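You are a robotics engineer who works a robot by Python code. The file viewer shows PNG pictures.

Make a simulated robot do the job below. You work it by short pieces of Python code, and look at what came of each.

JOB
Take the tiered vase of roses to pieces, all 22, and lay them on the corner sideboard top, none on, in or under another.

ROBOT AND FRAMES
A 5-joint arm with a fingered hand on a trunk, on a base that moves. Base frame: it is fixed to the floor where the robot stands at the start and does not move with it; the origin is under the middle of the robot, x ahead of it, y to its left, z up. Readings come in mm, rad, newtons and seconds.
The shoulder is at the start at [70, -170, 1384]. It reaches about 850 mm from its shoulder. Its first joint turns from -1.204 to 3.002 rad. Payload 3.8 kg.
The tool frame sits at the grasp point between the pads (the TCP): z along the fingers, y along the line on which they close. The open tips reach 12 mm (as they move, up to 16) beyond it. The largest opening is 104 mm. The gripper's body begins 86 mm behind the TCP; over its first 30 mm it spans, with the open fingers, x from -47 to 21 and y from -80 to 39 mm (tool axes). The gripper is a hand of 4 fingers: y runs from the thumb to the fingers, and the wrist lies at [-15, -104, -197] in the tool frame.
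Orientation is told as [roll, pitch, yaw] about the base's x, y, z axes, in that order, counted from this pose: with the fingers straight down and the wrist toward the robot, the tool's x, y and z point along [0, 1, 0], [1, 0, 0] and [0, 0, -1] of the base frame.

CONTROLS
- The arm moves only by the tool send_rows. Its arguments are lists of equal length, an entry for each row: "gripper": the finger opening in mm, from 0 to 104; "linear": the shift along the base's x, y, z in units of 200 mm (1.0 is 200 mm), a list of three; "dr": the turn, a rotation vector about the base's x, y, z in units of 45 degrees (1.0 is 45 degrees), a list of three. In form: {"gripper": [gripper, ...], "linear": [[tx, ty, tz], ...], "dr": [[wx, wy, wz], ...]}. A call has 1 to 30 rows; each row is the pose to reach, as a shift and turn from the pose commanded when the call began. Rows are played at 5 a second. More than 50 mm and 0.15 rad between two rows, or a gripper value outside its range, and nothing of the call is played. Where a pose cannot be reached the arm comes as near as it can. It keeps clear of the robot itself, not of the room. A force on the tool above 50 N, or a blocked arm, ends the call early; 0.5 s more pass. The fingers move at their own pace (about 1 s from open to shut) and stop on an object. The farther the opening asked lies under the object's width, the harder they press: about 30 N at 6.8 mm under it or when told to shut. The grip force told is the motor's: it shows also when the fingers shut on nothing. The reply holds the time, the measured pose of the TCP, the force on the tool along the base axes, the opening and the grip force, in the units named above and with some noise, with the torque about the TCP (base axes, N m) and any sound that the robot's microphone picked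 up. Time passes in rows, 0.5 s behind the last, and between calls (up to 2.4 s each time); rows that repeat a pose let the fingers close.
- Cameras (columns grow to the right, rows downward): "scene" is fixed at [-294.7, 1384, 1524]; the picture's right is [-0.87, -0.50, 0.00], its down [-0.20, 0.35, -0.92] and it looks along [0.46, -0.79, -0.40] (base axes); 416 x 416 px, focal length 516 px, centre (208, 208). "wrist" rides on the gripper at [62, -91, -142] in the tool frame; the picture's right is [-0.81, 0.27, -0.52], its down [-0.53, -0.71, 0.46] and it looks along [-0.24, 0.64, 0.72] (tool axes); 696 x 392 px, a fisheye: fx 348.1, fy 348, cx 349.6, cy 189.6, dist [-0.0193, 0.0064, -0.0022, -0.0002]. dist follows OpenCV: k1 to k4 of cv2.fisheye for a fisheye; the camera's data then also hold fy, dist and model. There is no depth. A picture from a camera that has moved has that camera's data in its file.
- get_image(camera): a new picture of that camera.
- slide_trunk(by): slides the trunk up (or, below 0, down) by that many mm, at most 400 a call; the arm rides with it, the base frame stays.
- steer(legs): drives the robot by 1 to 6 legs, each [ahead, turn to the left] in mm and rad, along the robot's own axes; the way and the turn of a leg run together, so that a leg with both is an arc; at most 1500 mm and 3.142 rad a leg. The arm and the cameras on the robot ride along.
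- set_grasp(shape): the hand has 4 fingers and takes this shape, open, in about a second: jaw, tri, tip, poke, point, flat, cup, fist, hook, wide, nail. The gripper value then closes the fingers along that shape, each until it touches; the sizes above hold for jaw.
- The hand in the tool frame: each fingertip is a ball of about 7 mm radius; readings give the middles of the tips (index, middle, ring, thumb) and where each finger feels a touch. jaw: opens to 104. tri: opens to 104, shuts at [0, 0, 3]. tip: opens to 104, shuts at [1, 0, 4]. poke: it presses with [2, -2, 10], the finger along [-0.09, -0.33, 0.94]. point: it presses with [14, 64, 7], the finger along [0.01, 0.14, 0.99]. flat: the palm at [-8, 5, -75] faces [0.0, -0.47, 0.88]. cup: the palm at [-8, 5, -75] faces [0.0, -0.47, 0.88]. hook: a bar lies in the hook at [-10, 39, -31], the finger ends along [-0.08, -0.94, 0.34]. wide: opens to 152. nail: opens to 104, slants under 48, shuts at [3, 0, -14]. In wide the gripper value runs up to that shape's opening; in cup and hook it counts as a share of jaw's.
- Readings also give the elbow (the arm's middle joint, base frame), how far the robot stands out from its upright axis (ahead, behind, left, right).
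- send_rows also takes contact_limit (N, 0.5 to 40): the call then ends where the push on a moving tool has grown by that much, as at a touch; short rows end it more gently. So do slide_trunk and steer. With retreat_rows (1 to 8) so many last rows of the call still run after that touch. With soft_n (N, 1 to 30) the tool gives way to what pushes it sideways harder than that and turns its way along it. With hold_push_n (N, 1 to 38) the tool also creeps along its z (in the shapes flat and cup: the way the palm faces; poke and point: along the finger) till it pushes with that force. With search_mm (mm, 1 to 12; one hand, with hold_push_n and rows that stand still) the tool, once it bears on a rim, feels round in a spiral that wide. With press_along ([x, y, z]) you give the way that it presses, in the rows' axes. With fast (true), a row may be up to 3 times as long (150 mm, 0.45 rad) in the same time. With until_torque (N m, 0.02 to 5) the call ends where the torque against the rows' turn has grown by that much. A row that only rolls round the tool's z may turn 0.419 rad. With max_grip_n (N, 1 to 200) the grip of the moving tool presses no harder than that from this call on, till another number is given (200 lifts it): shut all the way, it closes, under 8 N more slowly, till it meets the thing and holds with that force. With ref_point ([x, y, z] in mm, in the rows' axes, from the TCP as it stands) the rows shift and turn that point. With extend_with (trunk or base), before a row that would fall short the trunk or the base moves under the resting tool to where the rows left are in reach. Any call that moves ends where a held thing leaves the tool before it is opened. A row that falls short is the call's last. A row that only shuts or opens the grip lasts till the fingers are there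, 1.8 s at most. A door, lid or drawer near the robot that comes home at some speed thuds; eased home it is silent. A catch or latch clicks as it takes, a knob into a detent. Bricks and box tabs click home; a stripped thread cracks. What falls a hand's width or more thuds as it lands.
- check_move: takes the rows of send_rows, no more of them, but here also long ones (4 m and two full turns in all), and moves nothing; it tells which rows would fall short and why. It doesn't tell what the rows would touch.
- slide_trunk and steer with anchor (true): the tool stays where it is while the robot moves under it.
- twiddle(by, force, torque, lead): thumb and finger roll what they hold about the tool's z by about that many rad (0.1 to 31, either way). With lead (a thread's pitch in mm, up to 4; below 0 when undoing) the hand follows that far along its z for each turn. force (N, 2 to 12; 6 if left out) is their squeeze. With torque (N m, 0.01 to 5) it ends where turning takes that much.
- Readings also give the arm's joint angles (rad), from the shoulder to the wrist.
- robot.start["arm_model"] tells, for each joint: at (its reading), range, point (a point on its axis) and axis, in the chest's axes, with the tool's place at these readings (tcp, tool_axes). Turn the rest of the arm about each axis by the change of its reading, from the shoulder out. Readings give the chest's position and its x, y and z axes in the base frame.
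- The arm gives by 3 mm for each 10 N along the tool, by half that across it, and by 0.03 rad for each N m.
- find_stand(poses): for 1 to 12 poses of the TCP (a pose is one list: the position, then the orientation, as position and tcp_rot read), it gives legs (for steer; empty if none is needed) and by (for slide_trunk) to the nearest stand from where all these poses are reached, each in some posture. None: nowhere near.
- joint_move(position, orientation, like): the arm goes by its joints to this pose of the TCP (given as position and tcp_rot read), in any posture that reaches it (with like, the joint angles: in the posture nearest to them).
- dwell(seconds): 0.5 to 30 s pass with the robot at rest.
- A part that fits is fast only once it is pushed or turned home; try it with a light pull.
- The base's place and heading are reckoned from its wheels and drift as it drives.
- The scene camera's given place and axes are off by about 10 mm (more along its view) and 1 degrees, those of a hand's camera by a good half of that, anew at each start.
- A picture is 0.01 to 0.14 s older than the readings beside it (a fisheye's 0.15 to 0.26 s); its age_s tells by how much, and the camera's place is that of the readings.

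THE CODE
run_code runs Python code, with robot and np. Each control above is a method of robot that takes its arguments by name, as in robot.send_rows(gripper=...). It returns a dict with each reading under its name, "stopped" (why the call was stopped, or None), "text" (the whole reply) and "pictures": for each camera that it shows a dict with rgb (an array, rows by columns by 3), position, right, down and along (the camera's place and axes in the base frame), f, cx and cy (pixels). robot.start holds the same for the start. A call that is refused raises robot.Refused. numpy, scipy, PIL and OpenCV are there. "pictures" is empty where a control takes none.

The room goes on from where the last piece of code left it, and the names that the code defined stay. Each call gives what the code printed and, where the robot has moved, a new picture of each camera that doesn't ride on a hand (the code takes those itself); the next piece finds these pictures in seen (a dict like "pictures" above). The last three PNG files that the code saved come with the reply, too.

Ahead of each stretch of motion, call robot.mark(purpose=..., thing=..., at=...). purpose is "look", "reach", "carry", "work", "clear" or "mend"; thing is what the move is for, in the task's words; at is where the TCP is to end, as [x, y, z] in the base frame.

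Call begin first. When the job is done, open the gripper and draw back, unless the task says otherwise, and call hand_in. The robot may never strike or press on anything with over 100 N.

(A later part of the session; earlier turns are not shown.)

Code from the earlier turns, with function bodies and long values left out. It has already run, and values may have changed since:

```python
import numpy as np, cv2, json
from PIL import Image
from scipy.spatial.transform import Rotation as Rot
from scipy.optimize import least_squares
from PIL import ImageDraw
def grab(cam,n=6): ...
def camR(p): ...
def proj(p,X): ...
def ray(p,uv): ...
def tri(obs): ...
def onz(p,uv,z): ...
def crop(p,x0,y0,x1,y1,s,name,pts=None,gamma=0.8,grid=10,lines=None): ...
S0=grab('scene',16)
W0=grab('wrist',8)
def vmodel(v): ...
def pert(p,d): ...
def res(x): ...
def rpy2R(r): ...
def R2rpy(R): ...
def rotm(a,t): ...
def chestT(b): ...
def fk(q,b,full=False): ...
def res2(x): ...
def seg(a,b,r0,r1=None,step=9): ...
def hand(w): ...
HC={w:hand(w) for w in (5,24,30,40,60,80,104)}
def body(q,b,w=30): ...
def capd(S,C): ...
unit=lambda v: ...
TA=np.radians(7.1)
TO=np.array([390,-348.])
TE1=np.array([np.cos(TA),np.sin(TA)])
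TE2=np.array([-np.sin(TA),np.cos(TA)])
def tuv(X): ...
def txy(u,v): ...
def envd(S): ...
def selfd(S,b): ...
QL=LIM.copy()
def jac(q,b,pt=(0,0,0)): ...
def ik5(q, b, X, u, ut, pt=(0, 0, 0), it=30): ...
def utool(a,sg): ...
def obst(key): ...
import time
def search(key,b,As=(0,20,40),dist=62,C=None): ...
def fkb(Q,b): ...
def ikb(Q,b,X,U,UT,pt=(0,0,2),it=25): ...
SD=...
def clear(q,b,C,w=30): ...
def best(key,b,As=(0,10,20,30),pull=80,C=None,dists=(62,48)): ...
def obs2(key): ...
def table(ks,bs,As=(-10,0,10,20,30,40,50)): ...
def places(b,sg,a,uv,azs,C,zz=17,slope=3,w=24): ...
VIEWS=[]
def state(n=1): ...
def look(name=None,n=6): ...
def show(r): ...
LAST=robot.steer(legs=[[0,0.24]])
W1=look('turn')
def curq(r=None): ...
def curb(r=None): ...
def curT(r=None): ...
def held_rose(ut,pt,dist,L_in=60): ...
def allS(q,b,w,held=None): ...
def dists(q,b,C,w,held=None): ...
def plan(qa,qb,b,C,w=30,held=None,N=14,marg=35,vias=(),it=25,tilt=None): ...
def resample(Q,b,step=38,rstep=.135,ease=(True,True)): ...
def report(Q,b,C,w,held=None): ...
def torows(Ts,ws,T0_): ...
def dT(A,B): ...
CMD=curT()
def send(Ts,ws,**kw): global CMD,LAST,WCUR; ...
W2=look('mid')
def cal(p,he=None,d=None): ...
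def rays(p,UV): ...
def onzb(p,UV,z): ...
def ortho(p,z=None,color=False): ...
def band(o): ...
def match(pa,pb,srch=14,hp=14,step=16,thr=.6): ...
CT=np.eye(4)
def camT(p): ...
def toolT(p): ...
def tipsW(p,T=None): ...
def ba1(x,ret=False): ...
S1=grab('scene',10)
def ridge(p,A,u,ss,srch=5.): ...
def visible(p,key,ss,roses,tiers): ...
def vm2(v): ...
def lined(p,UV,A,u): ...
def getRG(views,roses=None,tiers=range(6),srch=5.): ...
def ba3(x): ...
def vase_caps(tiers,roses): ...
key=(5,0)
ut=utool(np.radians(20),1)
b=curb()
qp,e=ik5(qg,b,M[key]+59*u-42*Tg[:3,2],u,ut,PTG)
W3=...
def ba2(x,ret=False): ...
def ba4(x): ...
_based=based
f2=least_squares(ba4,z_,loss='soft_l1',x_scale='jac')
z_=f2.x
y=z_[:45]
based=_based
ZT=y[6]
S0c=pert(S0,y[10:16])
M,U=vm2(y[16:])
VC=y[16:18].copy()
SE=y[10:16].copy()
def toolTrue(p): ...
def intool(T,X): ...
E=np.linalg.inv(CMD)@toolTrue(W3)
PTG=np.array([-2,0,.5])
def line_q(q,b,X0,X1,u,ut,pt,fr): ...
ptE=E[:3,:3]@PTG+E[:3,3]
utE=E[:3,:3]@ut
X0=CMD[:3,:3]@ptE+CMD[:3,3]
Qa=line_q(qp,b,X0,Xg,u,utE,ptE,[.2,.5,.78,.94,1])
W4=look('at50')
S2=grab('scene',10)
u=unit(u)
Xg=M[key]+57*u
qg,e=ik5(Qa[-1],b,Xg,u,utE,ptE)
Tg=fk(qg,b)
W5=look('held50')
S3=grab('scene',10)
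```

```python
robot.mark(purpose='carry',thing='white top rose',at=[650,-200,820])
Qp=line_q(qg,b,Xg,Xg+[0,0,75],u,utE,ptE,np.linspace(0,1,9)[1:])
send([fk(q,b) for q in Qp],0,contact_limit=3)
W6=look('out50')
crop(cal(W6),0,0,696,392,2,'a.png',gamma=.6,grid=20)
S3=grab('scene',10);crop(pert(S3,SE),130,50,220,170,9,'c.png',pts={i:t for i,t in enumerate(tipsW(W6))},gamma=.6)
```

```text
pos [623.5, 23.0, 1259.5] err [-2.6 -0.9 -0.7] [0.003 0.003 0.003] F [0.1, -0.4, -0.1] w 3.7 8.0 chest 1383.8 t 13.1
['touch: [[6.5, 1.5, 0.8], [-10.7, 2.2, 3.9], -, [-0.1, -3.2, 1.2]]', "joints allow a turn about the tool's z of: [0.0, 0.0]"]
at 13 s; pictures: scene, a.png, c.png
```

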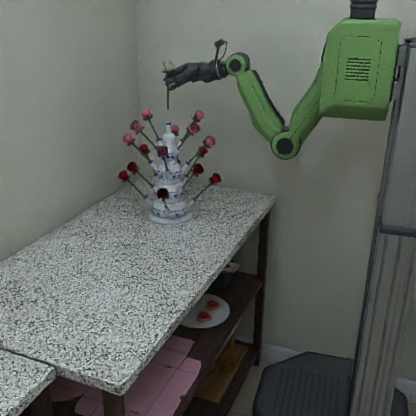

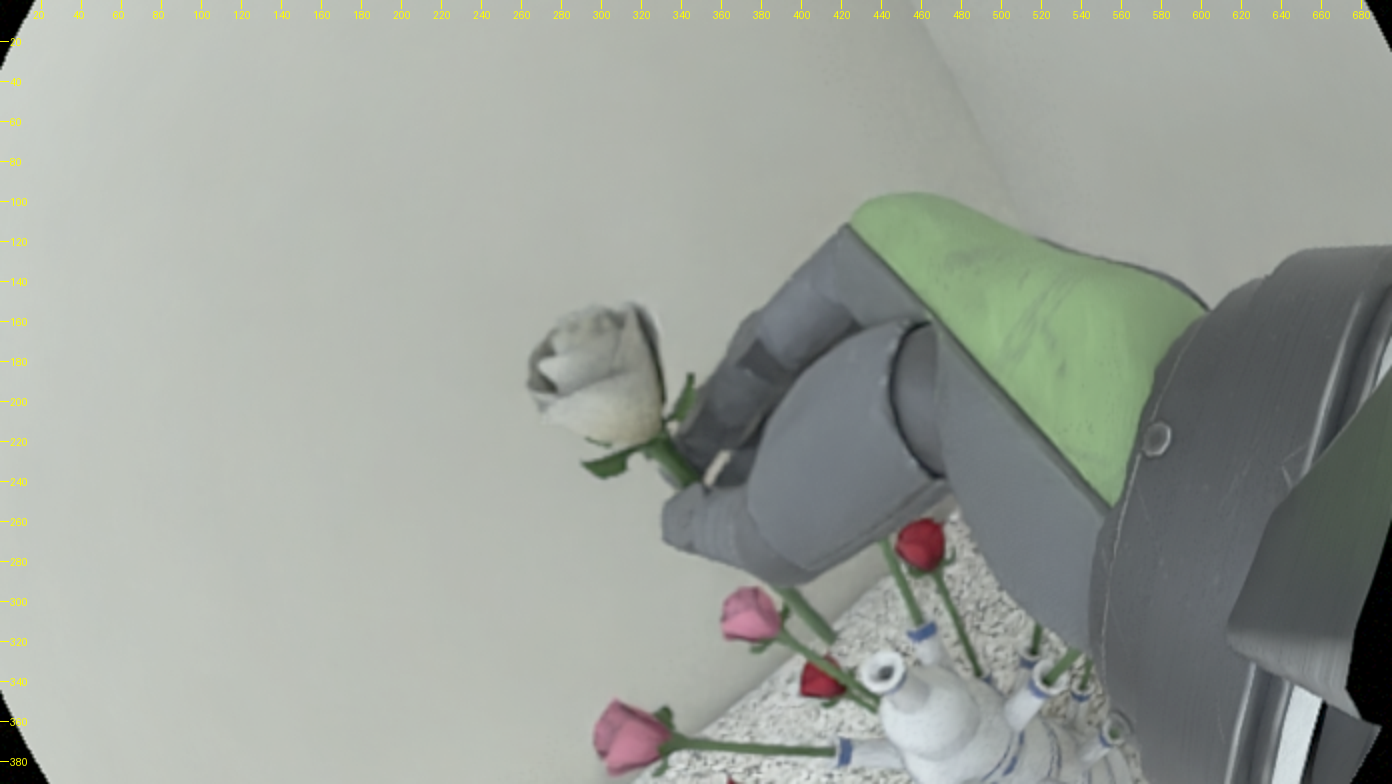

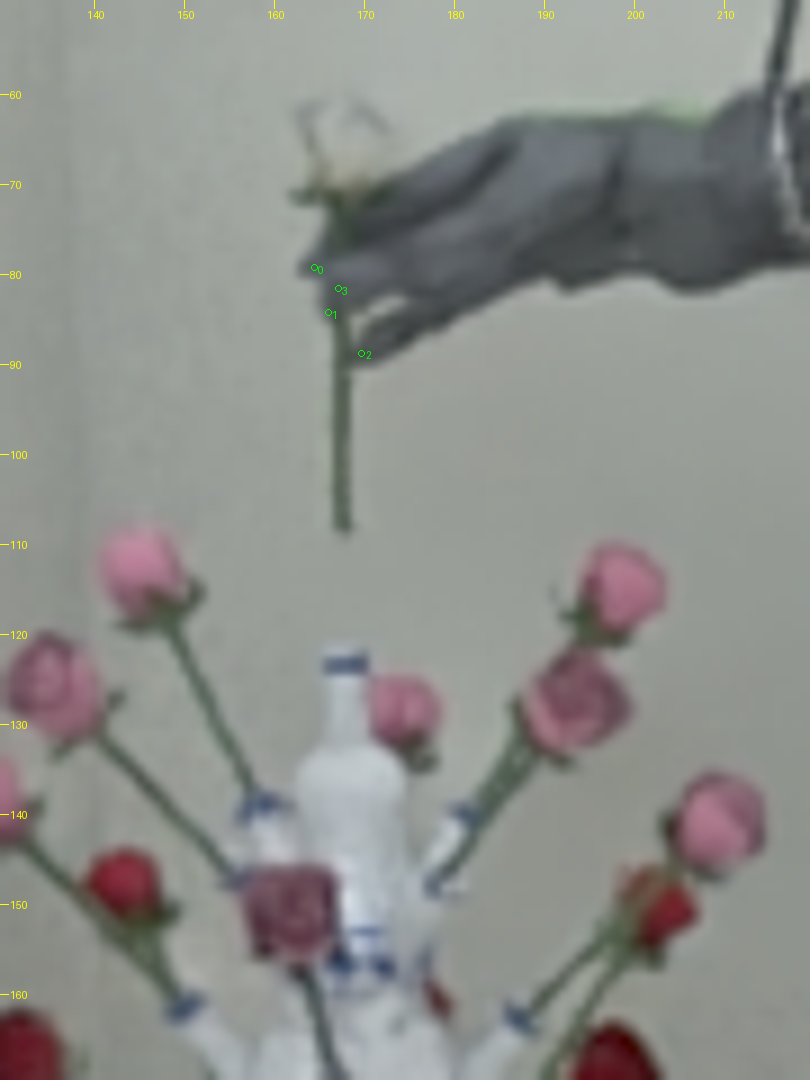

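```python
def omap(views,name,extra=None,u0=-40,u1=620,v0=-40,v1=900,res=1.5,z=None):
    us=np.arange(u1,u0,-res);vs=np.arange(v1,v0,-res);Vv,Uu=np.meshgrid(vs,us);X=np.c_[TO+Uu.reshape(-1,1)*TE1+Vv.reshape(-1,1)*TE2,np.full(Uu.size,ZT if z is None else z)];ims=[]
    for p in views:
        uv=proj(p,X).astype(np.float32);uv[(X-p['position'])@p['along']<0]=-9
        o=cv2.remap(p['rgb'],uv[:,0].reshape(Uu.shape),uv[:,1].reshape(Uu.shape),cv2.INTER_CUBIC);im=Image.fromarray((255*(o/255.)**.75).astype(np.uint8));d=ImageDraw.Draw(im)
        f=lambda u,v:((v1-v)/res,(u1-u)/res)
        for uu in range(int(np.ceil(u0/100)*100),u1,100):d.line([f(uu,v0),f(uu,v1)],fill=(255,255,0) if uu else (255,0,0));d.text(f(uu,v1),str(uu),fill=(255,0,255))
        for vv in range(int(np.ceil(v0/100)*100),v1,100):d.line([f(u0,vv),f(u1,vv)],fill=(255,255,0) if vv else (255,0,0));d.text(f(u1,vv),str(vv),fill=(255,0,255))
        if extra is not None:
            for L in extra:d.line([f(*t) for t in tuv(np.array(L))],fill=(0,0,255),width=2)
        ims.append(np.array(im))
    if len(ims)==4:ims=[np.hstack(ims[:2]),np.hstack(ims[2:])]
    Image.fromarray(np.vstack(ims)).save(name)
omap([cal(W0),cal(W1),cal(W2),S0c],'o.png')
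print(tuv(VC),tuv(np.array([onz(S0c,uv,ZT) for uv in [(275,196),(122,383),(0,346),(0,261),(120,191)]])),tuv(onz(cal(W2),(333,67),ZT)))
```

```text
[[278.952 340.921]] [[  -6.591   14.513]
 [  -3.392 1118.13 ]
 [ 301.662 1125.102]
 [ 576.622  829.516]
 [ 556.248  213.53 ]] [[566.004   5.119]]
at 13 s; pictures: o.png
```

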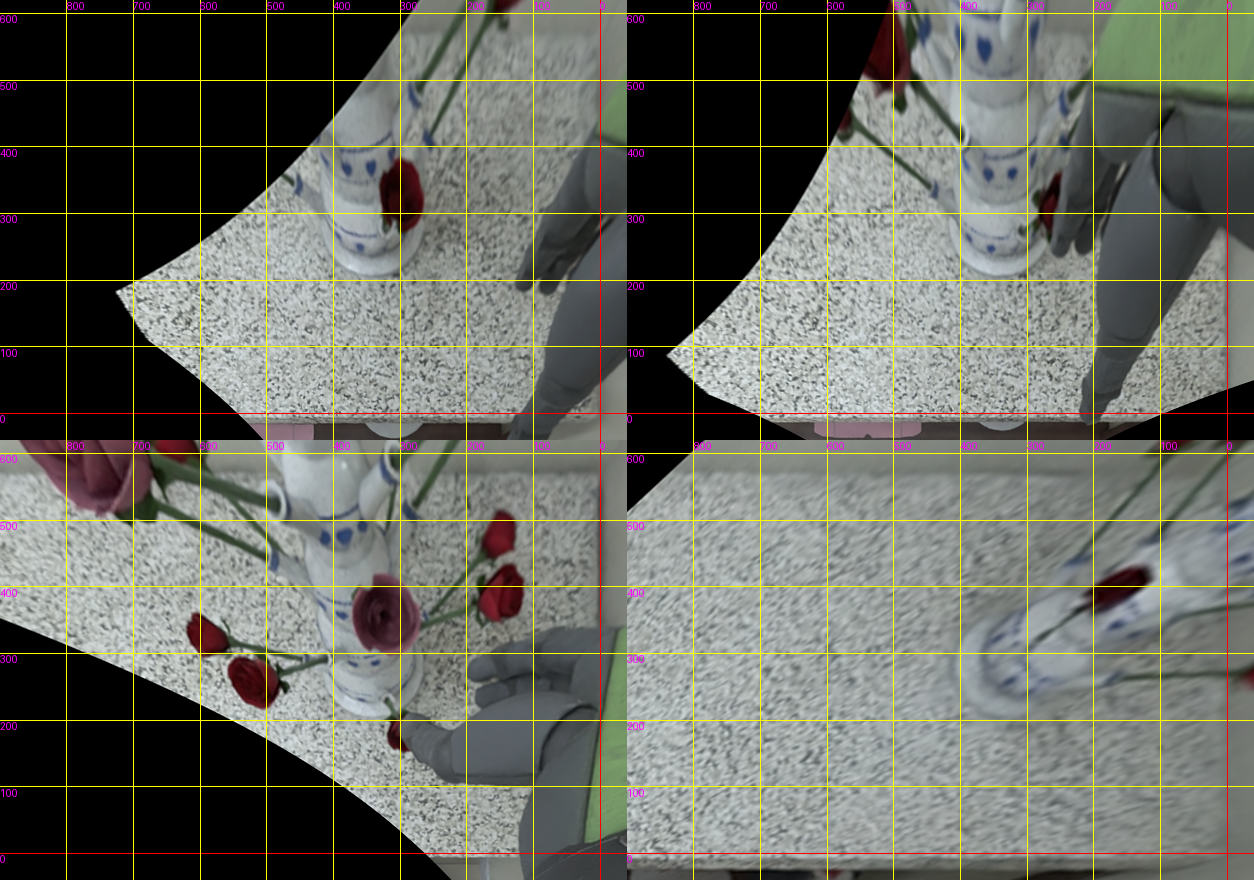

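```python
PTG=np.array([-2,-1.2,1.])
def gdist(sg,a):
    # farthest grasp point from the mouth that keeps the fingers off the bloom
    ut=utool(np.radians(a),sg);S=np.vstack([hand(5)[0],hand(24)[0]]);S=S[S[:,2]>-70];v=S[:,:3]-PTG;sa=v@ut;rad=np.linalg.norm(v-np.outer(sa,ut),axis=1)
    for d in np.arange(62,20,-1.):
        s_=d+sa;dd=np.hypot(np.maximum(rad-12,0),np.maximum(np.maximum(86-s_,s_-110),0))-8-S[:,3]
        if dd.min()>2:return d
GD={(sg,a):gdist(sg,a) for sg in(1,-1) for a in range(-20,65,5)};print(GD)
def best(key,b,As=(0,10,20,30),pull=45,C=None,sgs=(1,-1),cmin=3,w=24):
    u=U[key];out=[]
    cb=[(sg,a) for sg in sgs for a in As for _ in SD]
    Q=np.tile(SD,(len(sgs)*len(As),1));X=np.array([M[key]+GD[c]*u for c in cb]);UT=np.array([utool(np.radians(a),sg) for sg,a in cb])
    Q,e=ikb(Q,b,X,u,UT,PTG);idx=[]
    for i in np.where(e<.3)[0]:
        if not any(cb[i]==cb[j] and np.abs(Q[i]-Q[j]).max()<.05 for j in idx):idx.append(i)
    if not idx:return []
    Qs=[Q[idx]];ok=np.ones(len(idx),bool)
    for l in(.5,1):
        q2,e=ikb(Qs[-1],b,X[idx]+l*pull*u,u,UT[idx],PTG,it=10);Qs.append(q2);ok&=e<.3
    for n,i in enumerate(idx):
        if not ok[n]:continue
        c=min(clear(Qs[j][n],b,C,w) for j in(0,2))
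        if c<cmin:continue
        ang=np.degrees(Rot.from_matrix(fk(Qs[2][n],b)[:3,:3]@fk(Qs[0][n],b)[:3,:3].T).magnitude())
        if ang<20:out.append((round(c),cb[i][0],cb[i][1],round(ang),Qs[0][n]))
    out.sort(key=lambda o:-(min(o[0],18)-.35*abs(o[2])-.3*o[3]));return out
seq=[(4,2),(4,3),(3,3),(3,2),(2,2),(1,3),(1,2),(4,1),(4,0),(3,1),(3,0),'T4','T3',(2,1),(2,0),(2,3),'T2',(1,1),(1,0),'T1']
def scene_at(seq,i,own=False):
    rest=seq[i+(0 if own else 1):];ti=[0]+[t for t in(1,2,3,4) if 'T%d'%t in rest]+([5] if 'T4' in rest else [])
    return vase_caps(ti,[r for r in rest if not isinstance(r,str)])
def table(ks,bs,As=(-10,0,10,20,25,30,35,40,50)):
    print('          ',' '.join('%d%d             '%k for k in ks))
    for bb in bs:
        b=np.array([-.5,-.2,np.radians(bb[0]),bb[1]]);row=[]
        for key in ks:
            o=best(key,b,As=As,C=scene_at(seq,seq.index(key)));t=''
            for sg in(1,-1):
                oo=[x for x in o if x[1]==sg];t+='%2d%s%-3d '%(oo[0][0],'+' if sg>0 else '-',oo[0][2]) if oo else '  .    '
            row.append(t)
        print(bb,'|'.join(row),flush=True)
table(seq[:7],[(th,h) for th in(13.9,20,26) for h in(1290,1384,1480)])
table([k for k in seq[7:] if not isinstance(k,str)],[(th,h) for th in(35,42,50,58) for h in(1200,1290,1384,1480)])
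```

```text
{(1, -20): np.float64(60.0), (1, -15): np.float64(60.0), (1, -10): np.float64(60.0), (1, -5): np.float64(59.0), (1, 0): np.float64(59.0), (1, 5): np.float64(58.0), (1, 10): np.float64(58.0), (1, 15): np.float64(57.0), (1, 20): np.float64(56.0), (1, 25): np.float64(56.0), (1, 30): np.float64(55.0), (1, 35): np.float64(54.0), (1, 40): np.float64(53.0), (1, 45): np.float64(51.0), (1, 50): np.float64(47.0), (1, 55): np.float64(43.0), (1, 60): np.float64(37.0), (-1, -20): np.float64(44.0), (-1, -15): np.float64(43.0), (-1, -10): np.float64(43.0), (-1, -5): np.float64(42.0), (-1, 0): np.float64(41.0), (-1, 5): np.float64(40.0), (-1, 10): np.float64(40.0), (-1, 15): np.float64(39.0), (-1, 20): np.float64(39.0), (-1, 25): np.float64(38.0), (-1, 30): np.float64(37.0), (-1, 35): np.float64(38.0), (-1, 40): np.float64(39.0), (-1, 45): np.float64(40.0), (-1, 50): np.float64(42.0), (-1, 55): np.float64(46.0), (-1, 60): np.float64(44.0)}
           42              43              33              32              22              13              12             
(13.9, 1290) 18+40  16-30  | 5+25  23-10  |  .    24-40  | 4+10    .    |20+10  16-35  |27+0     .    |24+40    .    
(13.9, 1384) 18+40  23-35  | 5+25  23-10  | 9+40  24-40  | 5+10    .    |26+10  23-40  |27+0     .    |25+40    .    
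(13.9, 1480) 19+40  23-35  | 6+30  22-10  |10+40  23-40  | 8+20    .    |27+20  23-40  |27+10    .    |  .    13-50  
(20, 1290)   .    26-40  | 3+10  22-10  |  .    19-35  |  .    17-40  | 4+20    .    |27+0     .    |18+40  16-50  
(20, 1384)   .      .    | 6+20  22-10  | 6+35  18-35  |10+40  17-40  |27+20  17-40  |27+0     .    |19+40  17-50  
(20, 1480) 18+30  20-35  | 7+25  22-10  |15+50  17-35  |14+50  17-40  |29+25  19-40  |27+10    .    |  .    17-50  
(26, 1290)   .      .    | 4+0   20-10  |  .    15-30  |  .      .    |  .      .    |20+0   10-50  |  .      .    
(26, 1384)   .      .    |11+25  22-10  | 5+30  20-35  |  .    14-35  |27+20   7-30  |24+0     .    |19+40   9-50  
(26, 1480) 16+25    .    |12+30  22-10  |30+50  24-35  |19+50  16-40  |29+30  16-40  |27+10    .    |30+50  11-50  
           41              40              31              30              21              20              23              11              10             
(35, 1200) 27+20  21-0   |16+10    .    |13+30   4-25  |11+0   11-20  |30+35   5--10 |27+0   11-30  |27+0   27-0   |27+0   16-0   |27+0   27-0   
(35, 1290) 18+25    .    |17+10    .    | 9+25  19-35  |26+35  11-20  | 6+50  26-10  |27+0   17-35  |27+0   27-0   |27+0   19-0   |27+0   27-0   
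(35, 1384)   .    20-35  |17+10  12-40  | 7+25  19-35  |16+30  11-20  |27+0   20-10  |27+0   18-35  |27+0   27-0   |27+0   21-0   |27+0   27-0   
(35, 1480) 23+0   20-35  |18+10  22-50  | 6+25  18-35  |26+35  12-20  |27+10  25-20  |27+0   18-35  |27+0   27-0   |27+0   22-0   |27+0   27-0   
(42, 1200) 25+10    .    | 9+0   22-10  |14+30  12-30  | 9+40  19-35  |27+10    .    |27+0    9-30  |27+0   27-0   |27+0   27-0   |27+0   27-0   
(42, 1290) 25+10    .    |15+0   20-10  |12+30  21-35  | 6+0   19-30  |  .    29-50  |27+0   17-35  |27+0   27-0   |27+0   27-0   |27+0   27-0   
(42, 1384)   .      .    |27+10  14-40  | 7+25  19-35  |20+35  17-40  |28+-10 25-0   |27+0   17-35  |27+0   27-0   |27+0   27-0   |27+0   27-0   
(42, 1480)   .    25-35  |18+10  26-50  | 4+25  18-35  |17+30  17-40  |27+0   26-10  |27+0   17-35  |27+0   27-0   |27+0   27-0   |27+0   27-0   
(50, 1200) 13+-10   .    |  .    19-10  |11+10    .    |12+40  15-40  |28+-10   .    |27+0   27-0   |27+0   23-0   |27+0   27-0   |27+0   27-0   
(50, 1290)   .      .    |14+10  21-10  |13+20  22-35  |10+40  22-40  |  .      .    |27+0   25-20  |25+0   27-0   |17+0   27-0   |27+0   27-0   
(50, 1384)   .      .    |15+10  22-10  | 8+35  20-35  | 8+10  17-35  |  .    29--10 |27+0   17-35  |27+0   27-0   |27+0   27-0   |27+0   27-0   
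(50, 1480)   .      .    |17+10  16-40  | 5+35  18-35  |18+40  17-40  |27+0   26-10  |27+0   17-35  |27+0   27-0   |27+0   27-0   |27+0   27-0   
(58, 1200)   .      .    |  .    15-10  |  .      .    | 5+30  22-50  |  .      .    |27+0   15-0   |22+0   19-0   |27+0   27-0   |27+0   27-0   
(58, 1290)   .      .    |11+10  16-10  | 8+0   23-35  |  .    28-50  |  .      .    |27+10  27-0   |27+0   27-0   |27+0   27-0   |27+0   27-0   
(58, 1384)   .      .    |22+20  19-10  |15+20  19-35  | 6+35  17-35  |28+-10   .    |27+0   19-35  |27+10  27-0   |27+0   27-0   |27+0   27-0   
(58, 1480)   .      .    |17+10  21-10  | 6+40  18-35  | 8+35  19-40  |27+0   27-0   |27+0   17-35  |27+10  27-0   |27+0   27-0   |27+0   27-0
at 13 s; pictures: none, as the robot has not moved
```

```python
LIN=29.
def rose_caps(X,u,dist):
    t=X-(dist+LIN)*u;h=X+(100-dist)*u;return np.array([[*t,*h,3],[*(h-5*u),*(h+2*u),20]])
def cands(b,sg,a,C,us,vs,azs,slope=None,w=16,maxtilt=32,cmin=15):
    dist=GD[sg,a];ut=utool(np.radians(a),sg);slope=(5 if a<25 else 9) if slope is None else slope;sl=np.radians(slope)
    G=np.array([(u_,v_,z) for u_ in us for v_ in vs for z in azs],float);az=np.radians(G[:,2])+TA
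    Ud=np.c_[np.cos(az)*np.cos(sl),np.sin(az)*np.cos(sl),np.full(len(G),np.sin(sl))];X=np.c_[TO+G[:,:1]*TE1+G[:,1:2]*TE2,np.full(len(G),ZT+20)]
    tp=X-(dist+LIN)*Ud;hd=X+(100-dist)*Ud;a_,b_=tuv(tp),tuv(hd)
    ok=(a_[:,0]>20)&(a_[:,1]>15)&(b_[:,0]>42)&(b_[:,1]>38)&(a_[:,0]<550)&(b_[:,0]<530)
    for t in np.linspace(0,1,5):ok&=np.linalg.norm((tp+(hd-tp)*t)[:,:2]-VC,axis=1)>(92 if t<1 else 110)
    G,Ud,X=G[ok],Ud[ok],X[ok];rel=(np.arctan2(Ud[:,1],Ud[:,0])-b[2]-sg*np.pi/2+np.pi)%(2*np.pi)-np.pi;o=[]
    for sd in([.3,.3,1.4,-1.],[.1,.5,.9,.1]):
        Q=np.c_[np.tile(sd,(len(G),1)),np.clip(-rel,-2.5,2.5)];Q,e=ikb(Q,b,X,Ud,ut,PTG,it=18);k=e<.3
        if o:k&=~(o[0][1]&(np.abs(Q-o[0][0]).max(1)<.05))
        o.append((Q,k))
    Q=np.vstack([q[k] for q,k in o]);G,Ud,X=[np.vstack([A[k] for q,k in o]) for A in(G,Ud,X)]
    R,p,_,_=fkb(Q,b);k=(np.abs(R[:,2,1])<np.sin(np.radians(maxtilt)))&(R[:,2,2]<0);Q,G,Ud,X,R,p=[A[k] for A in(Q,G,Ud,X,R,p)]
    if w not in HC:HC[w]=hand(w)
    Hs,nf=HC[w];low=(R[:,2]@Hs[:,:3].T+p[:,2:3]-Hs[:,3]-ZT);dz=np.maximum(np.maximum(3-low[:,:nf].min(1),14-low[:,nf:].min(1)),np.maximum(-2,(dist+LIN)*np.sin(sl)+4-20))
    X[:,2]+=dz;Q,e=ikb(Q,b,X,Ud,ut,PTG,it=5);drop=X[:,2]+(100-dist)*np.sin(sl)-ZT-18;out=[]
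    for i in np.where((e<.3)&(drop<18))[0]:
        T,S,nf=body(Q[i],b,w);dw=envd(S)[1].min()
        if dw<cmin-5:continue
        c=min(capd(S[::2],C).min()-2 if len(C) else 99,dw+5,selfd(S,b)+15)
        if c>cmin:out.append(dict(g=G[i],X=X[i],u=Ud[i],q=Q[i],c=c,drop=drop[i],tilt=np.degrees(np.arcsin(T[2,1])),sg=sg,a=a,dist=dist,S=S[S[:,2]-S[:,3]<ZT+60],caps=rose_caps(np.r_[X[i][:2],ZT+11],unit(Ud[i]*[1,1,0]+[0,0,.1]),dist)))
    return out
bA=curb();t0=time.time()
seqA=[(5,0)]+seq
types={(5,0):[(1,20)],(4,2):[(-1,30),(1,40),(-1,35)],(4,3):[(-1,10)],(3,3):[(-1,35)],(3,2):[(1,15)],(2,2):[(1,10)],(1,3):[(1,0)],(1,2):[(1,40)]}
CA={}
for k,ty in types.items():
    C=scene_at(seqA,seqA.index(k));CA[k]=[]
    for sg,a in ty:
        o=cands(bA,sg,a,C,range(40,440,20),range(50,560,25),range(-180,180,15));CA[k]+=o;print(k,sg,a,len(o),round(time.time()-t0),flush=True)
def drawmap(lists,name):
    ims=[]
    for lab,L in lists:
        im=Image.new('RGB',(460,300),'white');d=ImageDraw.Draw(im);f=lambda X:(lambda t:(450-t[1]/2,290-t[0]/2))(tuv(X)[0])
        d.rectangle([0,5,450,290],outline='black');a,c=f(VC);d.ellipse([a-36,c-36,a+36,c+36],outline='blue');d.text((5,8),str(lab),fill='black')
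        for o in L:
            cp=o['caps'];d.line([f(cp[0,:3]),f(cp[0,3:6])],fill=(0,160,0) if o['sg']>0 else (0,0,200));a,c=f(cp[0,3:6]);r=2 if len(L)>30 else 9;d.ellipse([a-r,c-r,a+r,c+r],fill='red')
            if 'key' in o:d.text((a,c-18),str(o['key']),fill='black')
        ims.append(np.array(im))
    while len(ims)%3:ims.append(np.full_like(ims[0],255))
    Image.fromarray(np.vstack([np.hstack(ims[i:i+3]) for i in range(0,len(ims),3)])).save(name)
drawmap(list(CA.items()),'m.png')
```

```text
(5, 0) 1 20 151 1
(4, 2) -1 30 287 2
(4, 2) 1 40 85 2
(4, 2) -1 35 185 3
(4, 3) -1 10 308 4
(3, 3) -1 35 185 4
(3, 2) 1 15 170 5
(2, 2) 1 10 478 6
(1, 3) 1 0 641 7
(1, 2) 1 40 178 8
at 13 s; pictures: m.png
```

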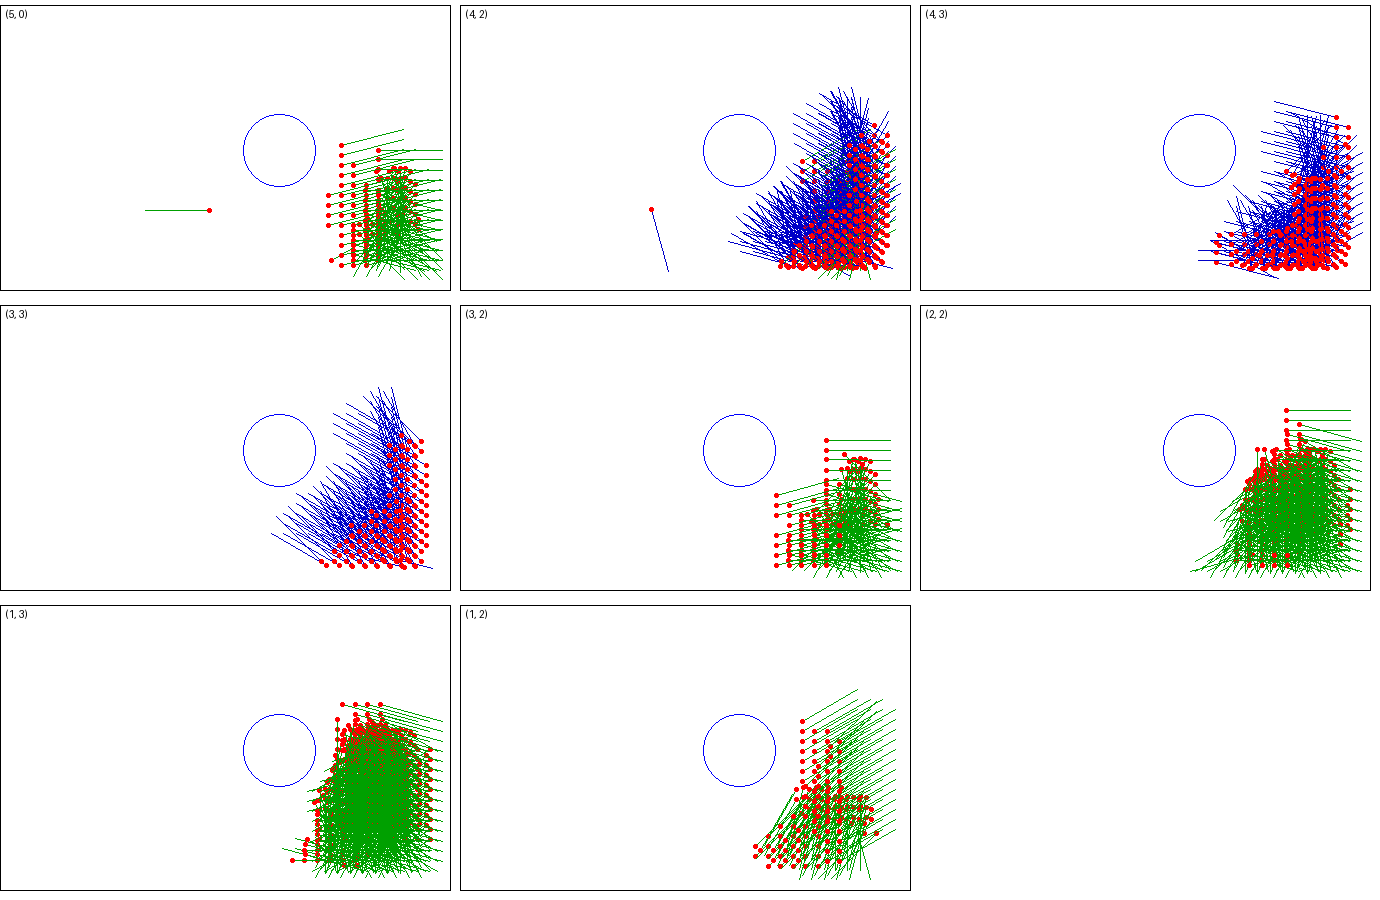

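```python
seq=[(4,2),(4,3),(2,2),(1,2),(3,2),(4,1),(4,0),'T4',(3,1),(3,0),(3,3),'T3',(2,1),(2,0),(2,3),'T2',(1,1),(1,0),(1,3),'T1']
table(seq[:5]+[(4,1)],[(th,h) for th in(13.9,20,26,32) for h in(1290,1384,1480)])
table([k for k in seq[5:] if not isinstance(k,str)],[(th,h) for th in(35,42,50,58) for h in(1290,1384,1480)])
L=[]
for th in(30,42,58):
    b=np.array([-.5,-.2,np.radians(th),1384]);C=scene_at(seq,7)
    for sg,a in((1,0),(-1,0),(1,20)):L.append(((th,sg,a),cands(b,sg,a,C,range(40,540,25),range(150,900,30),range(-180,180,20))))
drawmap(L,'m.png')
```

```text
42              43              22              12              32              41             
(13.9, 1290) 18+40  16-30  | 5+25  23-10  |20+10   4-25  |24+40    .    |27+0     .    |  .      .    
(13.9, 1384) 18+40  23-35  | 5+25  23-10  |26+10   4-40  |25+40    .    |27+0     .    |  .      .    
(13.9, 1480) 19+40  23-35  | 6+30  22-10  |27+20   4-40  |  .    13-50  |27+20    .    |  .      .    
(20, 1290)   .    26-40  | 3+10  22-10  | 4+20    .    |18+40  16-50  |27+0   17-40  |  .      .    
(20, 1384)   .      .    | 6+20  22-10  |27+20   9-30  |19+40  17-50  |27+0   17-40  | 7+-10   .    
(20, 1480) 18+30  20-35  | 7+25  22-10  |29+25   8-25  |  .    17-50  |27+20  17-40  |13+0     .    
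(26, 1290)   .      .    | 4+0   20-10  |  .      .    |  .      .    |23+-10  8-0   |22+-10   .    
(26, 1384)   .      .    |11+25  22-10  |27+20   7-30  |19+40   9-50  |27+0   14-35  |27+0     .    
(26, 1480) 16+25    .    |12+30  22-10  |29+30  13-35  |30+50  11-50  |27+20  16-40  |27+0     .    
(32, 1290) 30+50    .    | 8+0   19-10  |  .      .    |  .      .    |  .    10--10 |12+50   3-20  
(32, 1384)   .      .    |16+25  22-10  | 9+20   4-25  |12+35   7-50  |25+0   13-0   | 5+-10 21-35  
(32, 1480) 10+20    .    |17+30  23-10  |27+35  18-35  |30+50   7-50  |27+20   8-10  |27+0   22-35  
           41              40              31              30              33              21              20              23              11              10              13             
(35, 1290) 18+25    .    |17+10    .    |27+0   19-35  |27+0   11-0   |  .    27-0   | 6+50  26-10  |27+0   17-35  |19+0   27-0   |27+0   19-0   |27+0   27-0   |  .    25-20  
(35, 1384)   .    20-35  |17+10  12-40  |27+0   19-35  |27+0   13-0   |  .    21-0   |27+0   20-10  |27+0   18-35  |21+10  27-0   |27+0   21-0   |27+0   27-0   |27+10  26-10  
(35, 1480) 23+0   20-35  |18+10  22-50  |27+0   18-35  |25+0   14-0   |29+25  27-0   |27+10  25-20  |27+0   18-35  |17+10  27-0   |27+0   22-0   |27+0   27-0   |27+20  26-10  
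(42, 1290) 25+10    .    |15+0   20-10  |27+20  19-20  |27+0   21-0   |  .    29--10 |  .    29-50  |27+0   17-35  |25+0   27-0   |27+0   27-0   |27+0   27-0   |  .    25-20  
(42, 1384)   .      .    |27+10  14-40  |24+0   19-35  |27+0   14--10 |  .    10-0   |28+-10 25-0   |27+0   17-35  |18+0   27-0   |27+0   27-0   |27+0   27-0   |16+10  13-10  
(42, 1480)   .    25-35  |18+10  26-50  |27+0   18-35  |27+0   13-0   | 8+20  27-0   |27+0   26-10  |27+0   17-35  |21+10  27-0   |27+0   27-0   |27+0   27-0   |27+20  25-20  
(50, 1290)   .      .    |14+10  21-10  |25+0   21-0   |27+0   22-20  |  .      .    |  .      .    |27+0   25-20  |27+0   26-0   |17+0   27-0   |27+0   27-0   |  .    26-10  
(50, 1384)   .      .    |15+10  22-10  |24+25  20-35  |27+0   20-10  |  .    11-35  |  .    29--10 |27+0   17-35  |26+0   27-0   |27+0   27-0   |27+0   27-0   | 8+10  25-20  
(50, 1480)   .      .    |17+10  16-40  |27+0   18-35  |27+0   17--10 |  .    10-20  |27+0   26-10  |27+0   17-35  |27+10  27-0   |27+0   27-0   |27+0   27-0   |29+30  24-25  
(58, 1290)   .      .    |11+10  16-10  |18+-10 23-0   |27+0   25-35  |  .      .    |  .      .    |27+10  27-0   |  .    14-0   |27+0   27-0   |27+0   27-0   |28+-10 27-0   
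(58, 1384)   .      .    |22+20  19-10  |27+0   15-0   |27+0   20--10 |  .      .    |28+-10   .    |27+0   19-35  |27+10  27-0   |27+0   27-0   |27+0   27-0   |27+0   26-10  
(58, 1480)   .      .    |17+10  21-10  |27+0   18-35  |27+0   20--10 |27+0   26-10  |27+0   27-0   |27+0   17-35  |27+10  27-0   |27+0   27-0   |27+0   27-0   |27+10  25-20
at 13 s; pictures: m.png
```

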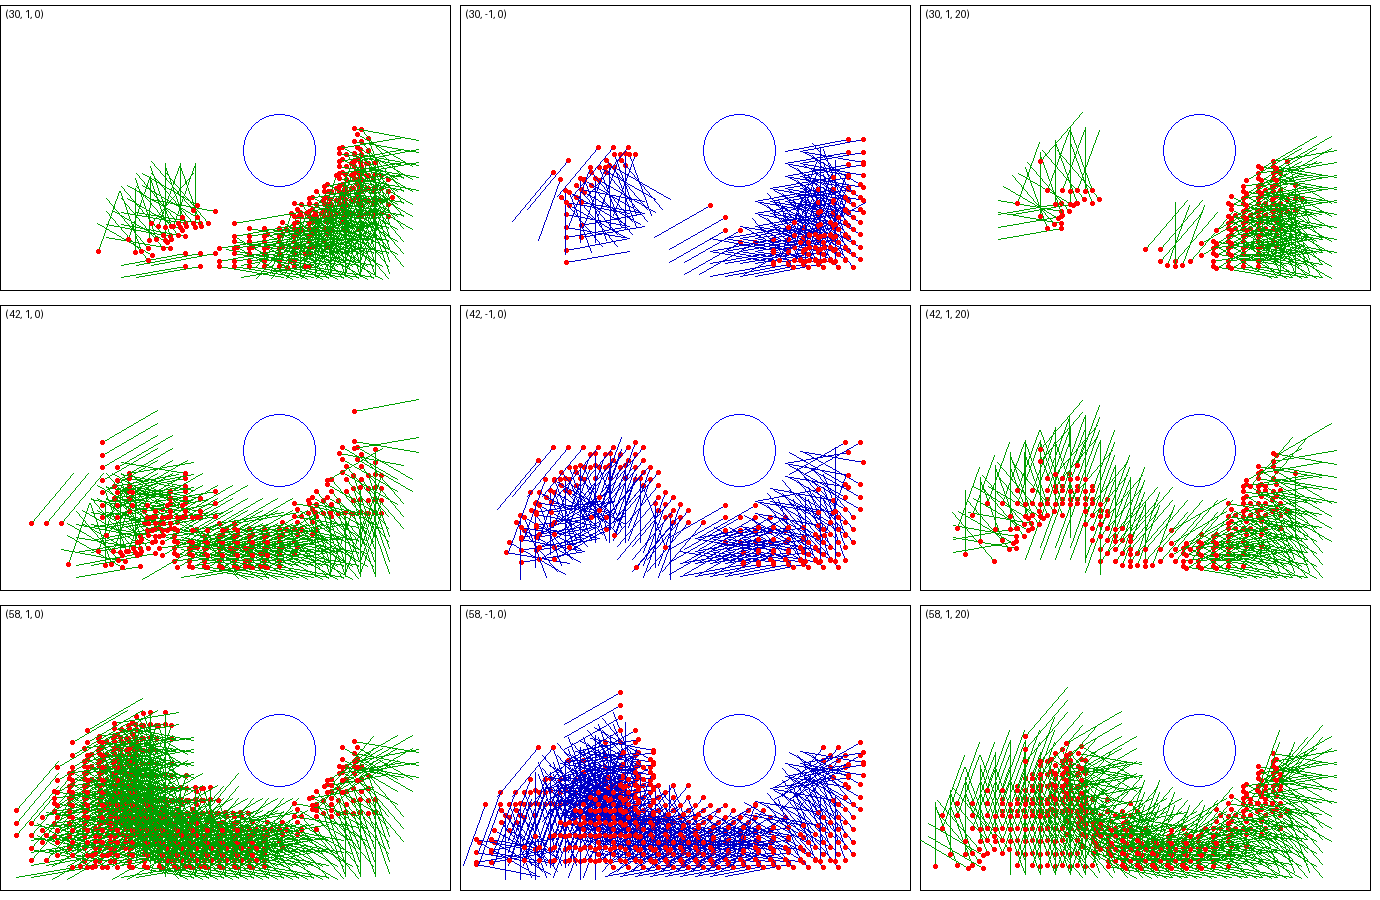

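```python
seq=[(5,0),(4,2),(4,3),(2,2),(1,2),(1,3),(3,2),(4,1),(4,0),'T4',(3,1),(3,0),(3,3),'T3',(2,1),(2,0),(2,3),'T2',(1,1),(1,0),'T1']
table([(1,3),(3,2),(4,1),(4,0)],[(th,1384) for th in(13.9,24,26,28,30,32)])
def rsph(caps): return np.vstack([seg(caps[0,:3],caps[0,3:6],3,step=16),[[*caps[1,3:6],20]]])
def prep(L):
    for o in L:o['rs']=rsph(o['caps'])
    n=max(len(o['S']) for o in L)
    return dict(L=L,caps=np.array([o['caps'] for o in L]),rs=np.array([o['rs'] for o in L]),S=np.array([np.vstack([o['S'],np.tile(o['S'][:1],(n-len(o['S']),1))]) for o in L]),
      base=np.array([o.get('pen',0)+.02*abs(o['tilt'])**1.5+.25*max(o['drop']-6,0)+.3*max(28-o['c'],0) for o in L]))
def pen(d,m): return np.maximum(m-d,0)**2*.04+np.maximum(m*.4-d,0)*3
def cost_vs(P,o,after):
    # cost of each candidate in P against placed o; after: P is laid after o
    n=len(P['L']);d=capd(P['rs'].reshape(-1,4),o['caps']).min(1).reshape(n,-1).min(1)
    if after:h=capd(P['S'].reshape(-1,4),o['caps']).min(1).reshape(n,-1).min(1)
    else:h=capd(o['S'],P['caps'].reshape(-1,7)).min(0).reshape(n,-1).min(1)
    return pen(d,32)+pen(h,22),d,h
def layout(Ps,fixed=(),iters=900,seed=0,T=6):
    rg=np.random.default_rng(seed);n=len(Ps);cache={}
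    bs=[P['base']+sum([cost_vs(P,o,True)[0] for o in fixed]) for P in Ps]
    def cv(i,j,c):
        if (i,j,c) not in cache:cache[i,j,c]=cost_vs(Ps[i],Ps[j]['L'][c],i>j)[0]
        return cache[i,j,c]
    ch=[rg.integers(len(P['L'])) for P in Ps];bst=(1e9,None)
    for it in range(iters):
        i=it%n;c=bs[i]+sum(cv(i,j,ch[j]) for j in range(n) if j!=i);t=T*(1-it/iters)**2+.02
        ch[i]=int(np.argmin(c-t*rg.gumbel(size=len(c))))
    tot=sum(bs[i][ch[i]]+sum(cv(i,j,ch[j])[ch[i]] for j in range(i)) for i in range(n))
    return tot,[Ps[i]['L'][ch[i]] for i in range(n)]
bM=np.array([-.5,-.2,np.radians(28),1384])
spec=[((5,0),bA,[(1,20)]),((4,2),bA,[(-1,30)]),((4,3),bA,[(-1,10)]),((2,2),bA,[(1,10)]),((1,2),bA,[(1,40)]),((1,3),bA,[(1,0)]),((3,2),bM,[(1,0)]),((4,1),bM,[(1,0)])]
Ps=[];t0=time.time()
for k,b,ty in spec:
    C=scene_at(seq,seq.index(k));L=[]
    for sg,a in ty:
        L+=cands(b,sg,a,C,range(40,440,15),range(50,480,20),[z for z in range(-180,180,15) if 45<=abs(z)<=150])
    L=[o for o in L if abs(o['q'][4])<1.6]
    for o in L:o['key']=k;o['pen']=.03*abs(abs(o['g'][2])-100)
    Ps.append(prep(L));print(k,len(L),end=';')
print(time.time()-t0)
sol=sorted([layout(Ps,iters=480,seed=i,T=12) for i in range(3)],key=lambda x:x[0]);print([round(x[0],1) for x in sol],time.time()-t0)
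drawmap([(round(x[0]),x[1]) for x in sol],'m.png')
for o in sol[0][1]:print(o['key'],o['g'],'c %.0f drop %.0f tilt %.0f'%(o['c'],o['drop'],o['tilt']),o['q'])
```

```text
13              32              41              40             
(13.9, 1384) 27+0     .    |27+0     .    |  .      .    |21+10  19-50  
(24, 1384) 26+0     .    |27+0   16-40  |27+0     .    |19+10  19-50  
(26, 1384) 24+0     .    |27+0   14-35  |27+0     .    |19+10  19-50  
(28, 1384) 22+0     .    |27+0    7-0   |27+0     .    |19+10  20-50  
(30, 1384) 20+0    6-10  |27+0   10-0   |20+-10 19-35  |18+10  12-40  
(32, 1384) 19+0    5-10  |25+0   13-0   | 5+-10 21-35  |18+10  12-40  
(5, 0) 159;(4, 2) 244;(4, 3) 235;(2, 2) 282;(1, 2) 181;(1, 3) 468;(3, 2) 541;(4, 1) 541;7.608131647109985
[np.float64(11.6), np.float64(15.1), np.float64(17.0)] 15.896812915802002
(5, 0) [175. 190. 105.] c 34 drop 4 tilt 12 [-0.095  0.197  1.548 -0.574 -0.075]
(4, 2) [ 295.  110. -120.] c 40 drop 10 tilt 21 [ 0.235  0.321  0.947 -0.16   0.741]
(4, 3) [ 355.  110. -105.] c 40 drop 5 tilt 25 [0.543 0.272 0.475 0.036 0.344]
(2, 2) [ 55. 190.  90.] c 62 drop 4 tilt -2 [-0.32   0.225  1.858 -0.941  0.223]
(1, 2) [145. 110. 120.] c 53 drop 7 tilt 15 [-0.248  0.37   1.534 -0.278 -0.193]
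(1, 3) [265. 190.  75.] c 39 drop 4 tilt 3 [ 0.272  0.191  1.18  -0.778  0.425]
(3, 2) [130. 410. 105.] c 28 drop 4 tilt 4 [-0.158  0.005  1.701 -0.817  0.138]
(4, 1) [ 55. 370. 105.] c 31 drop 4 tilt 8 [-0.434  0.036  1.877 -0.649  0.168]
at 13 s; pictures: m.png
```

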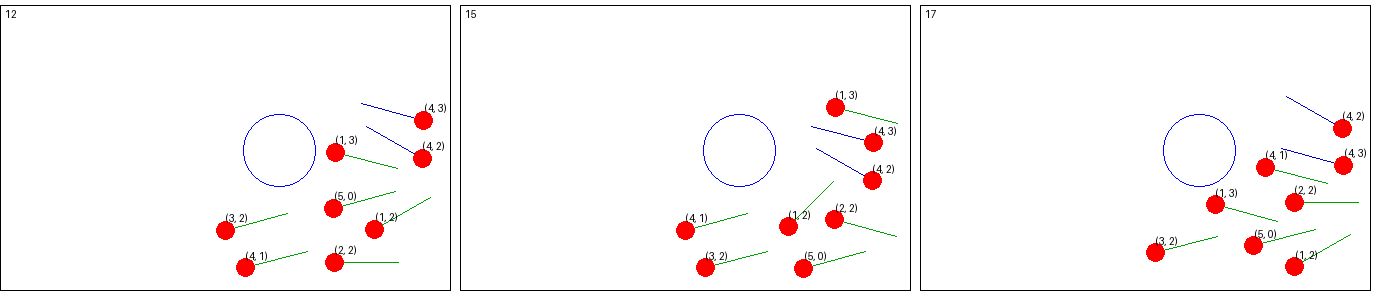

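```python
LAY={o['key']:o for o in sol[0][1]};PLACED={}
def held_rose(ut,dist): return np.vstack([seg(PTG-(dist+LIN)*ut,PTG+(80-dist)*ut,3,step=12),[[*(PTG+(100-dist)*ut),20]]])
def obstacles(key,own=False):
    C=scene_at(seq,seq.index(key),own)
    return np.vstack([C]+[o['caps'] for o in PLACED.values()])
def run(Q,b,ws,**kw):
    ws=np.broadcast_to(ws,len(Q));Ts=[fk(q,b) for q in Q]
    if len(Ts)>30:
        k=len(Ts)//2;send(Ts[:k],ws[:k],**kw);Ts=Ts[k:];ws=ws[k:]
        if LAST['stopped']:return
    send(Ts,ws,**kw)
def checked(Q,b,w):
    for i in range(0,len(Q),30):
        t=robot.check_move(**torows([fk(q,b) for q in Q[max(0,i-1):i+29]],[w]*len(Q[max(0,i-1):i+29]),CMD))['text'].split('\n')[0]
        if 'every row' not in t:print(t);return False
    return True
b=curb();o=LAY[key];C=obstacles(key);hd=held_rose(ut,57);QC=Qp[-1]
qpre,e=ik5(o['q'],b,o['X']+[0,0,28],o['u'],ut,PTG);print(e)
Q=plan(QC,qpre,b,C,w=5,held=hd,marg=45,N=16);Qr=resample(Q,b,step=42,rstep=.14);report(Qr,b,C,5,hd)
for q in Qr:print(q,fk(q,b)[:3,3].round(),dists(q,b,C,5,hd)[1].round())
print(checked(Qr,b,0))
```

```text
0.004174988258235106
n 23 obj [40, 48, 61, 55, 48, 43, 43, 45, 48, 47, 39, 24, 17, 27, 36, 50, 46, 49, 50, 46, 43, 37, 33] min table/wall/self [30. 46. 26.]
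[ 0.405 -0.004  2.218 -1.325  1.284] [ 624.   20. 1260.] [ 40. 240. 176.  26.]
[ 0.385  0.019  2.25  -1.307  1.166] [ 618.   11. 1260.] [ 48. 239. 176.  30.]
[ 0.365  0.042  2.281 -1.289  1.049] [ 611.    3. 1260.] [ 61. 238. 176.  34.]
[ 0.344  0.065  2.311 -1.273  0.932] [ 605.   -6. 1259.] [ 55. 238. 170.  38.]
[ 0.322  0.089  2.34  -1.259  0.816] [ 599.  -15. 1257.] [ 48. 238. 162.  42.]
[ 0.299  0.113  2.37  -1.25   0.7  ] [ 592.  -24. 1254.] [ 43. 238. 153.  48.]
[ 0.273  0.138  2.398 -1.25   0.584] [ 585.  -34. 1249.] [ 43. 240. 143.  53.]
[ 0.245  0.164  2.426 -1.258  0.47 ] [ 577.  -45. 1241.] [ 45. 241. 133.  59.]
[ 0.214  0.191  2.452 -1.272  0.359] [ 569.  -56. 1230.] [ 48. 244. 123.  65.]
[ 0.18   0.217  2.47  -1.291  0.249] [ 561.  -67. 1216.] [ 47. 248. 114.  71.]
[ 0.145  0.24   2.475 -1.312  0.143] [ 554.  -79. 1197.] [ 39. 253. 105.  76.]
[ 0.102  0.262  2.473 -1.335  0.045] [ 545.  -92. 1173.] [ 24. 259.  96.  81.]
[ 0.046  0.285  2.472 -1.36  -0.043] [ 533. -106. 1145.] [ 17. 269.  86.  86.]
[-0.015  0.312  2.474 -1.382 -0.126] [ 517. -122. 1118.] [ 27. 281.  75.  92.]
[-0.073  0.342  2.475 -1.397 -0.213] [ 502. -138. 1096.] [ 36. 267.  63.  98.]
[-0.142  0.368  2.457 -1.385 -0.299] [ 487. -153. 1069.] [ 50. 237.  53. 103.]
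[-0.216  0.381  2.388 -1.302 -0.333] [ 478. -165. 1030.] [ 46. 198.  46. 106.]
[-0.259  0.376  2.276 -1.177 -0.274] [ 478. -170.  988.] [ 49. 158.  46. 105.]
[-0.277  0.358  2.144 -1.032 -0.199] [ 484. -171.  946.] [ 50. 119.  51. 101.]
[-0.267  0.326  1.992 -0.874 -0.126] [ 494. -168.  906.] [46. 82. 61. 95.]
[-0.217  0.277  1.82  -0.718 -0.063] [ 512. -157.  870.] [43. 50. 78. 85.]
[-0.154  0.235  1.704 -0.644 -0.047] [ 532. -143.  853.] [37. 35. 95. 76.]
[-0.125  0.216  1.656 -0.621 -0.046] [ 540. -135.  848.] [ 33.  30. 102.  72.]
True
at 13 s; pictures: scene
```

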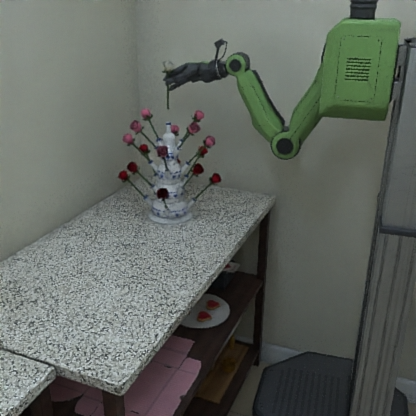

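```python
from scipy.interpolate import BSpline
TT7=np.linspace(0,1,7)[None,:,None]
def spheres(Q,b,Hs):
    R,p,P,A=fkb(Q,b)
    X=np.concatenate([np.einsum('nij,kj->nki',R,Hs[:,:3])+p[:,None],P[:,3:4]+(P[:,2:3]-P[:,3:4])*TT7,P[:,2:3]+(P[:,1:2]-P[:,2:3])*TT7],1)
    return X,np.r_[Hs[:,3],np.full(7,48),np.full(7,58)],R,p
def cats(X,r,b,C,ci=None):
    # X (n,k,3) -> distances (n,k,4)
    n,k,_=X.shape;S=np.c_[X.reshape(-1,3),np.broadcast_to(r,(n,k)).ravel()];dt,dw=envd(S)
    if ci is None:D=capd(S,C);ci=D.argmin(1);d=D.min(1)
    else:
        c=C[ci];dd=c[:,3:6]-c[:,:3];v=S[:,:3]-c[:,:3];t=np.clip((v*dd).sum(1)/np.maximum((dd*dd).sum(1),1e-9),0,1);d=np.linalg.norm(v-t[:,None]*dd,axis=1)-S[:,3]-c[:,6]
    L=(S[:,:3]-[b[0],b[1],b[3]])@rotm([0,0,1],b[2])
    box=lambda lo,hi:np.linalg.norm(np.maximum(np.maximum(np.array(lo)-L,L-np.array(hi)),0),axis=1)-S[:,3]
    ds=np.minimum(box([-80,-105,-200],[150,105,70]),box([-200,-80,-1500],[-20,80,0]))+15
    return np.stack([d,dt,dw,ds],1).reshape(n,k,4),ci.reshape(n,k)
def plan(qa,qb,b,C,w=30,held=None,marg=40,vias=(),it=40,tilt=None,K=9,n=44,ramp=.45):
    if w not in HC:HC[w]=hand(w)
    Hs=HC[w][0];Hs=Hs if held is None else np.vstack([held,Hs]);t=np.linspace(0,1,n)
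    B=BSpline.design_matrix(t,np.r_[0,0,0,np.linspace(0,1,K-2),1,1,1],3).toarray()
    ks=np.array([qa,*vias,qb]);Qi=np.array([np.interp(t,np.linspace(0,1,len(ks)),ks[:,j]) for j in range(5)]).T
    ct=np.linalg.lstsq(B,Qi,rcond=None)[0];ct[0]=qa;ct[-1]=qb;nk=len(Hs)+14;gr=np.array_split(np.arange(nk),6)
    D1=np.diff(np.eye(n),1,axis=0);D2=np.diff(np.eye(n),2,axis=0);D=np.vstack([1*D1,5*D2]);QW=np.array([200,200,150,120,90]);ar=np.arange(n)
    lo=np.minimum(QL[:,0],np.minimum(qa,qb));hi=np.maximum(QL[:,1],np.maximum(qa,qb));MGm=marg*np.array([1,1.2,1,.6]);WC=2.5
    def ev(Q,sel=None):
        X,r,R,p=spheres(Q,b,Hs)
        if sel is None:
            d,ci=cats(X,r,b,C);d[:,-4:,3]=999
            idx=np.array([[g[0]+d[:,g,c].argmin(1) for g in gr] for c in range(4)]).reshape(-1,n).T;sel=(idx,ci[ar[:,None],idx])
        idx,ci=sel;d=cats(X[ar[:,None],idx],r[idx],b,C,ci.ravel())[0];d=d[:,np.arange(24),np.repeat(np.arange(4),6)]
        return np.c_[p,Q*QW],d,R,sel
    def feats(Q,sel=None,MG=None):
        F,d,R,sel=ev(Q,sel)
        if MG is None:
            p=F[:,:3];MG=np.minimum(np.repeat(MGm,6),np.minimum(d[0]+ramp*np.linalg.norm(p-p[0],axis=1)[:,None],d[-1]+ramp*np.linalg.norm(p-p[-1],axis=1)[:,None]))
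        c=np.c_[WC*np.maximum(MG-d,0),3000*np.maximum(Q-hi,0),3000*np.maximum(lo-Q,0)]
        if tilt is not None:c=np.c_[c,tilt[1]*(R@tilt[0])[:,:2]]
        return F,c,sel,MG
    F,c,sel,MG=feats(B@ct);cost=lambda F,c:((D@F)**2).sum()+(c**2).sum();c0=cost(F,c);lam=1000;Bi=B[:,1:-1]
    for k in range(it):
        Q=B@ct;J=[]
        for j in range(5):
            Q2=Q.copy();Q2[:,j]+=.002;F2,c2,_,_=feats(Q2,sel,MG);dF=(F2-F)/.002;dc=(c2-c)/.002
            J.append(np.vstack([np.einsum('ai,if,ik->afk',D,dF,Bi).reshape(-1,K-2),(dc[:,:,None]*Bi[:,None]).reshape(-1,K-2)]))
        J=np.hstack(J);r=np.r_[(D@F).ravel(),c.ravel()];done=True
        for tr in range(7):
            cn=ct.copy();cn[1:-1]-=np.linalg.solve(J.T@J+lam*np.eye(J.shape[1]),J.T@r).reshape(5,K-2).T
            Fn,c_,sn,Mn=feats(B@cn);c1=cost(Fn,c_)
            if c1<c0:done=c1>c0*.999;ct,F,c,sel,MG,c0=cn,Fn,c_,sn,Mn,c1;lam/=3;break
            lam*=6
        if done:break
    plan.cost=c0
    return np.clip(B@ct,lo,hi)
def report(Q,b,C,w,held=None):
    Q=np.asarray(Q);Qd=np.vstack([Q[:1],np.stack([(Q[:-1]+Q[1:])/2,Q[1:]],1).reshape(-1,5)]) if len(Q)>1 else Q
    d=np.array([dists(q,b,C,w,held)[1] for q in Qd]);print('n',len(Q),'obj',d[::2,0].round().astype(int).tolist(),'min obj/table/wall/self',d.min(0).round());return d.min(0)
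t0=time.time();Q=plan(QC,qpre,b,C,w=5,held=hd,marg=45);Qr=resample(Q,b,step=42,rstep=.14);m=report(Qr,b,C,5,hd);print(time.time()-t0)
if m[0]>27 and checked(Qr,b,0):
    run(Qr,b,0);QC=Qr[-1];W7=look('preplace50')
    crop(cal(W7),0,0,696,392,2,'a.png',gamma=.7,grid=20,lines=[M[k]+np.outer(np.linspace(0,80,8),U[k]) for k in M])
```

```text
n 26 obj [41, 57, 44, 44, 52, 45, 43, 45, 49, 45, 43, 44, 45, 47, 50, 51, 50, 53, 59, 58, 51, 45, 41, 40, 40, 33] min obj/table/wall/self [33. 30. 44. 36.]
2.447136640548706
pos [539.6, -136.4, 848.6] err [-0.8 -1.   1. ] [ 0.002 -0.003 -0.002] F [0.2, 0.1, 0.0] w 2.5 8.1 chest 1383.8 t 18.7
['touch: [[5.4, 2.0, 0.9], [-9.4, 1.1, 3.7], -, [-0.1, -2.7, 2.0]]', "joints allow a turn about the tool's z of: [0.0, 0.0]"]
at 19 s; pictures: scene, a.png
```

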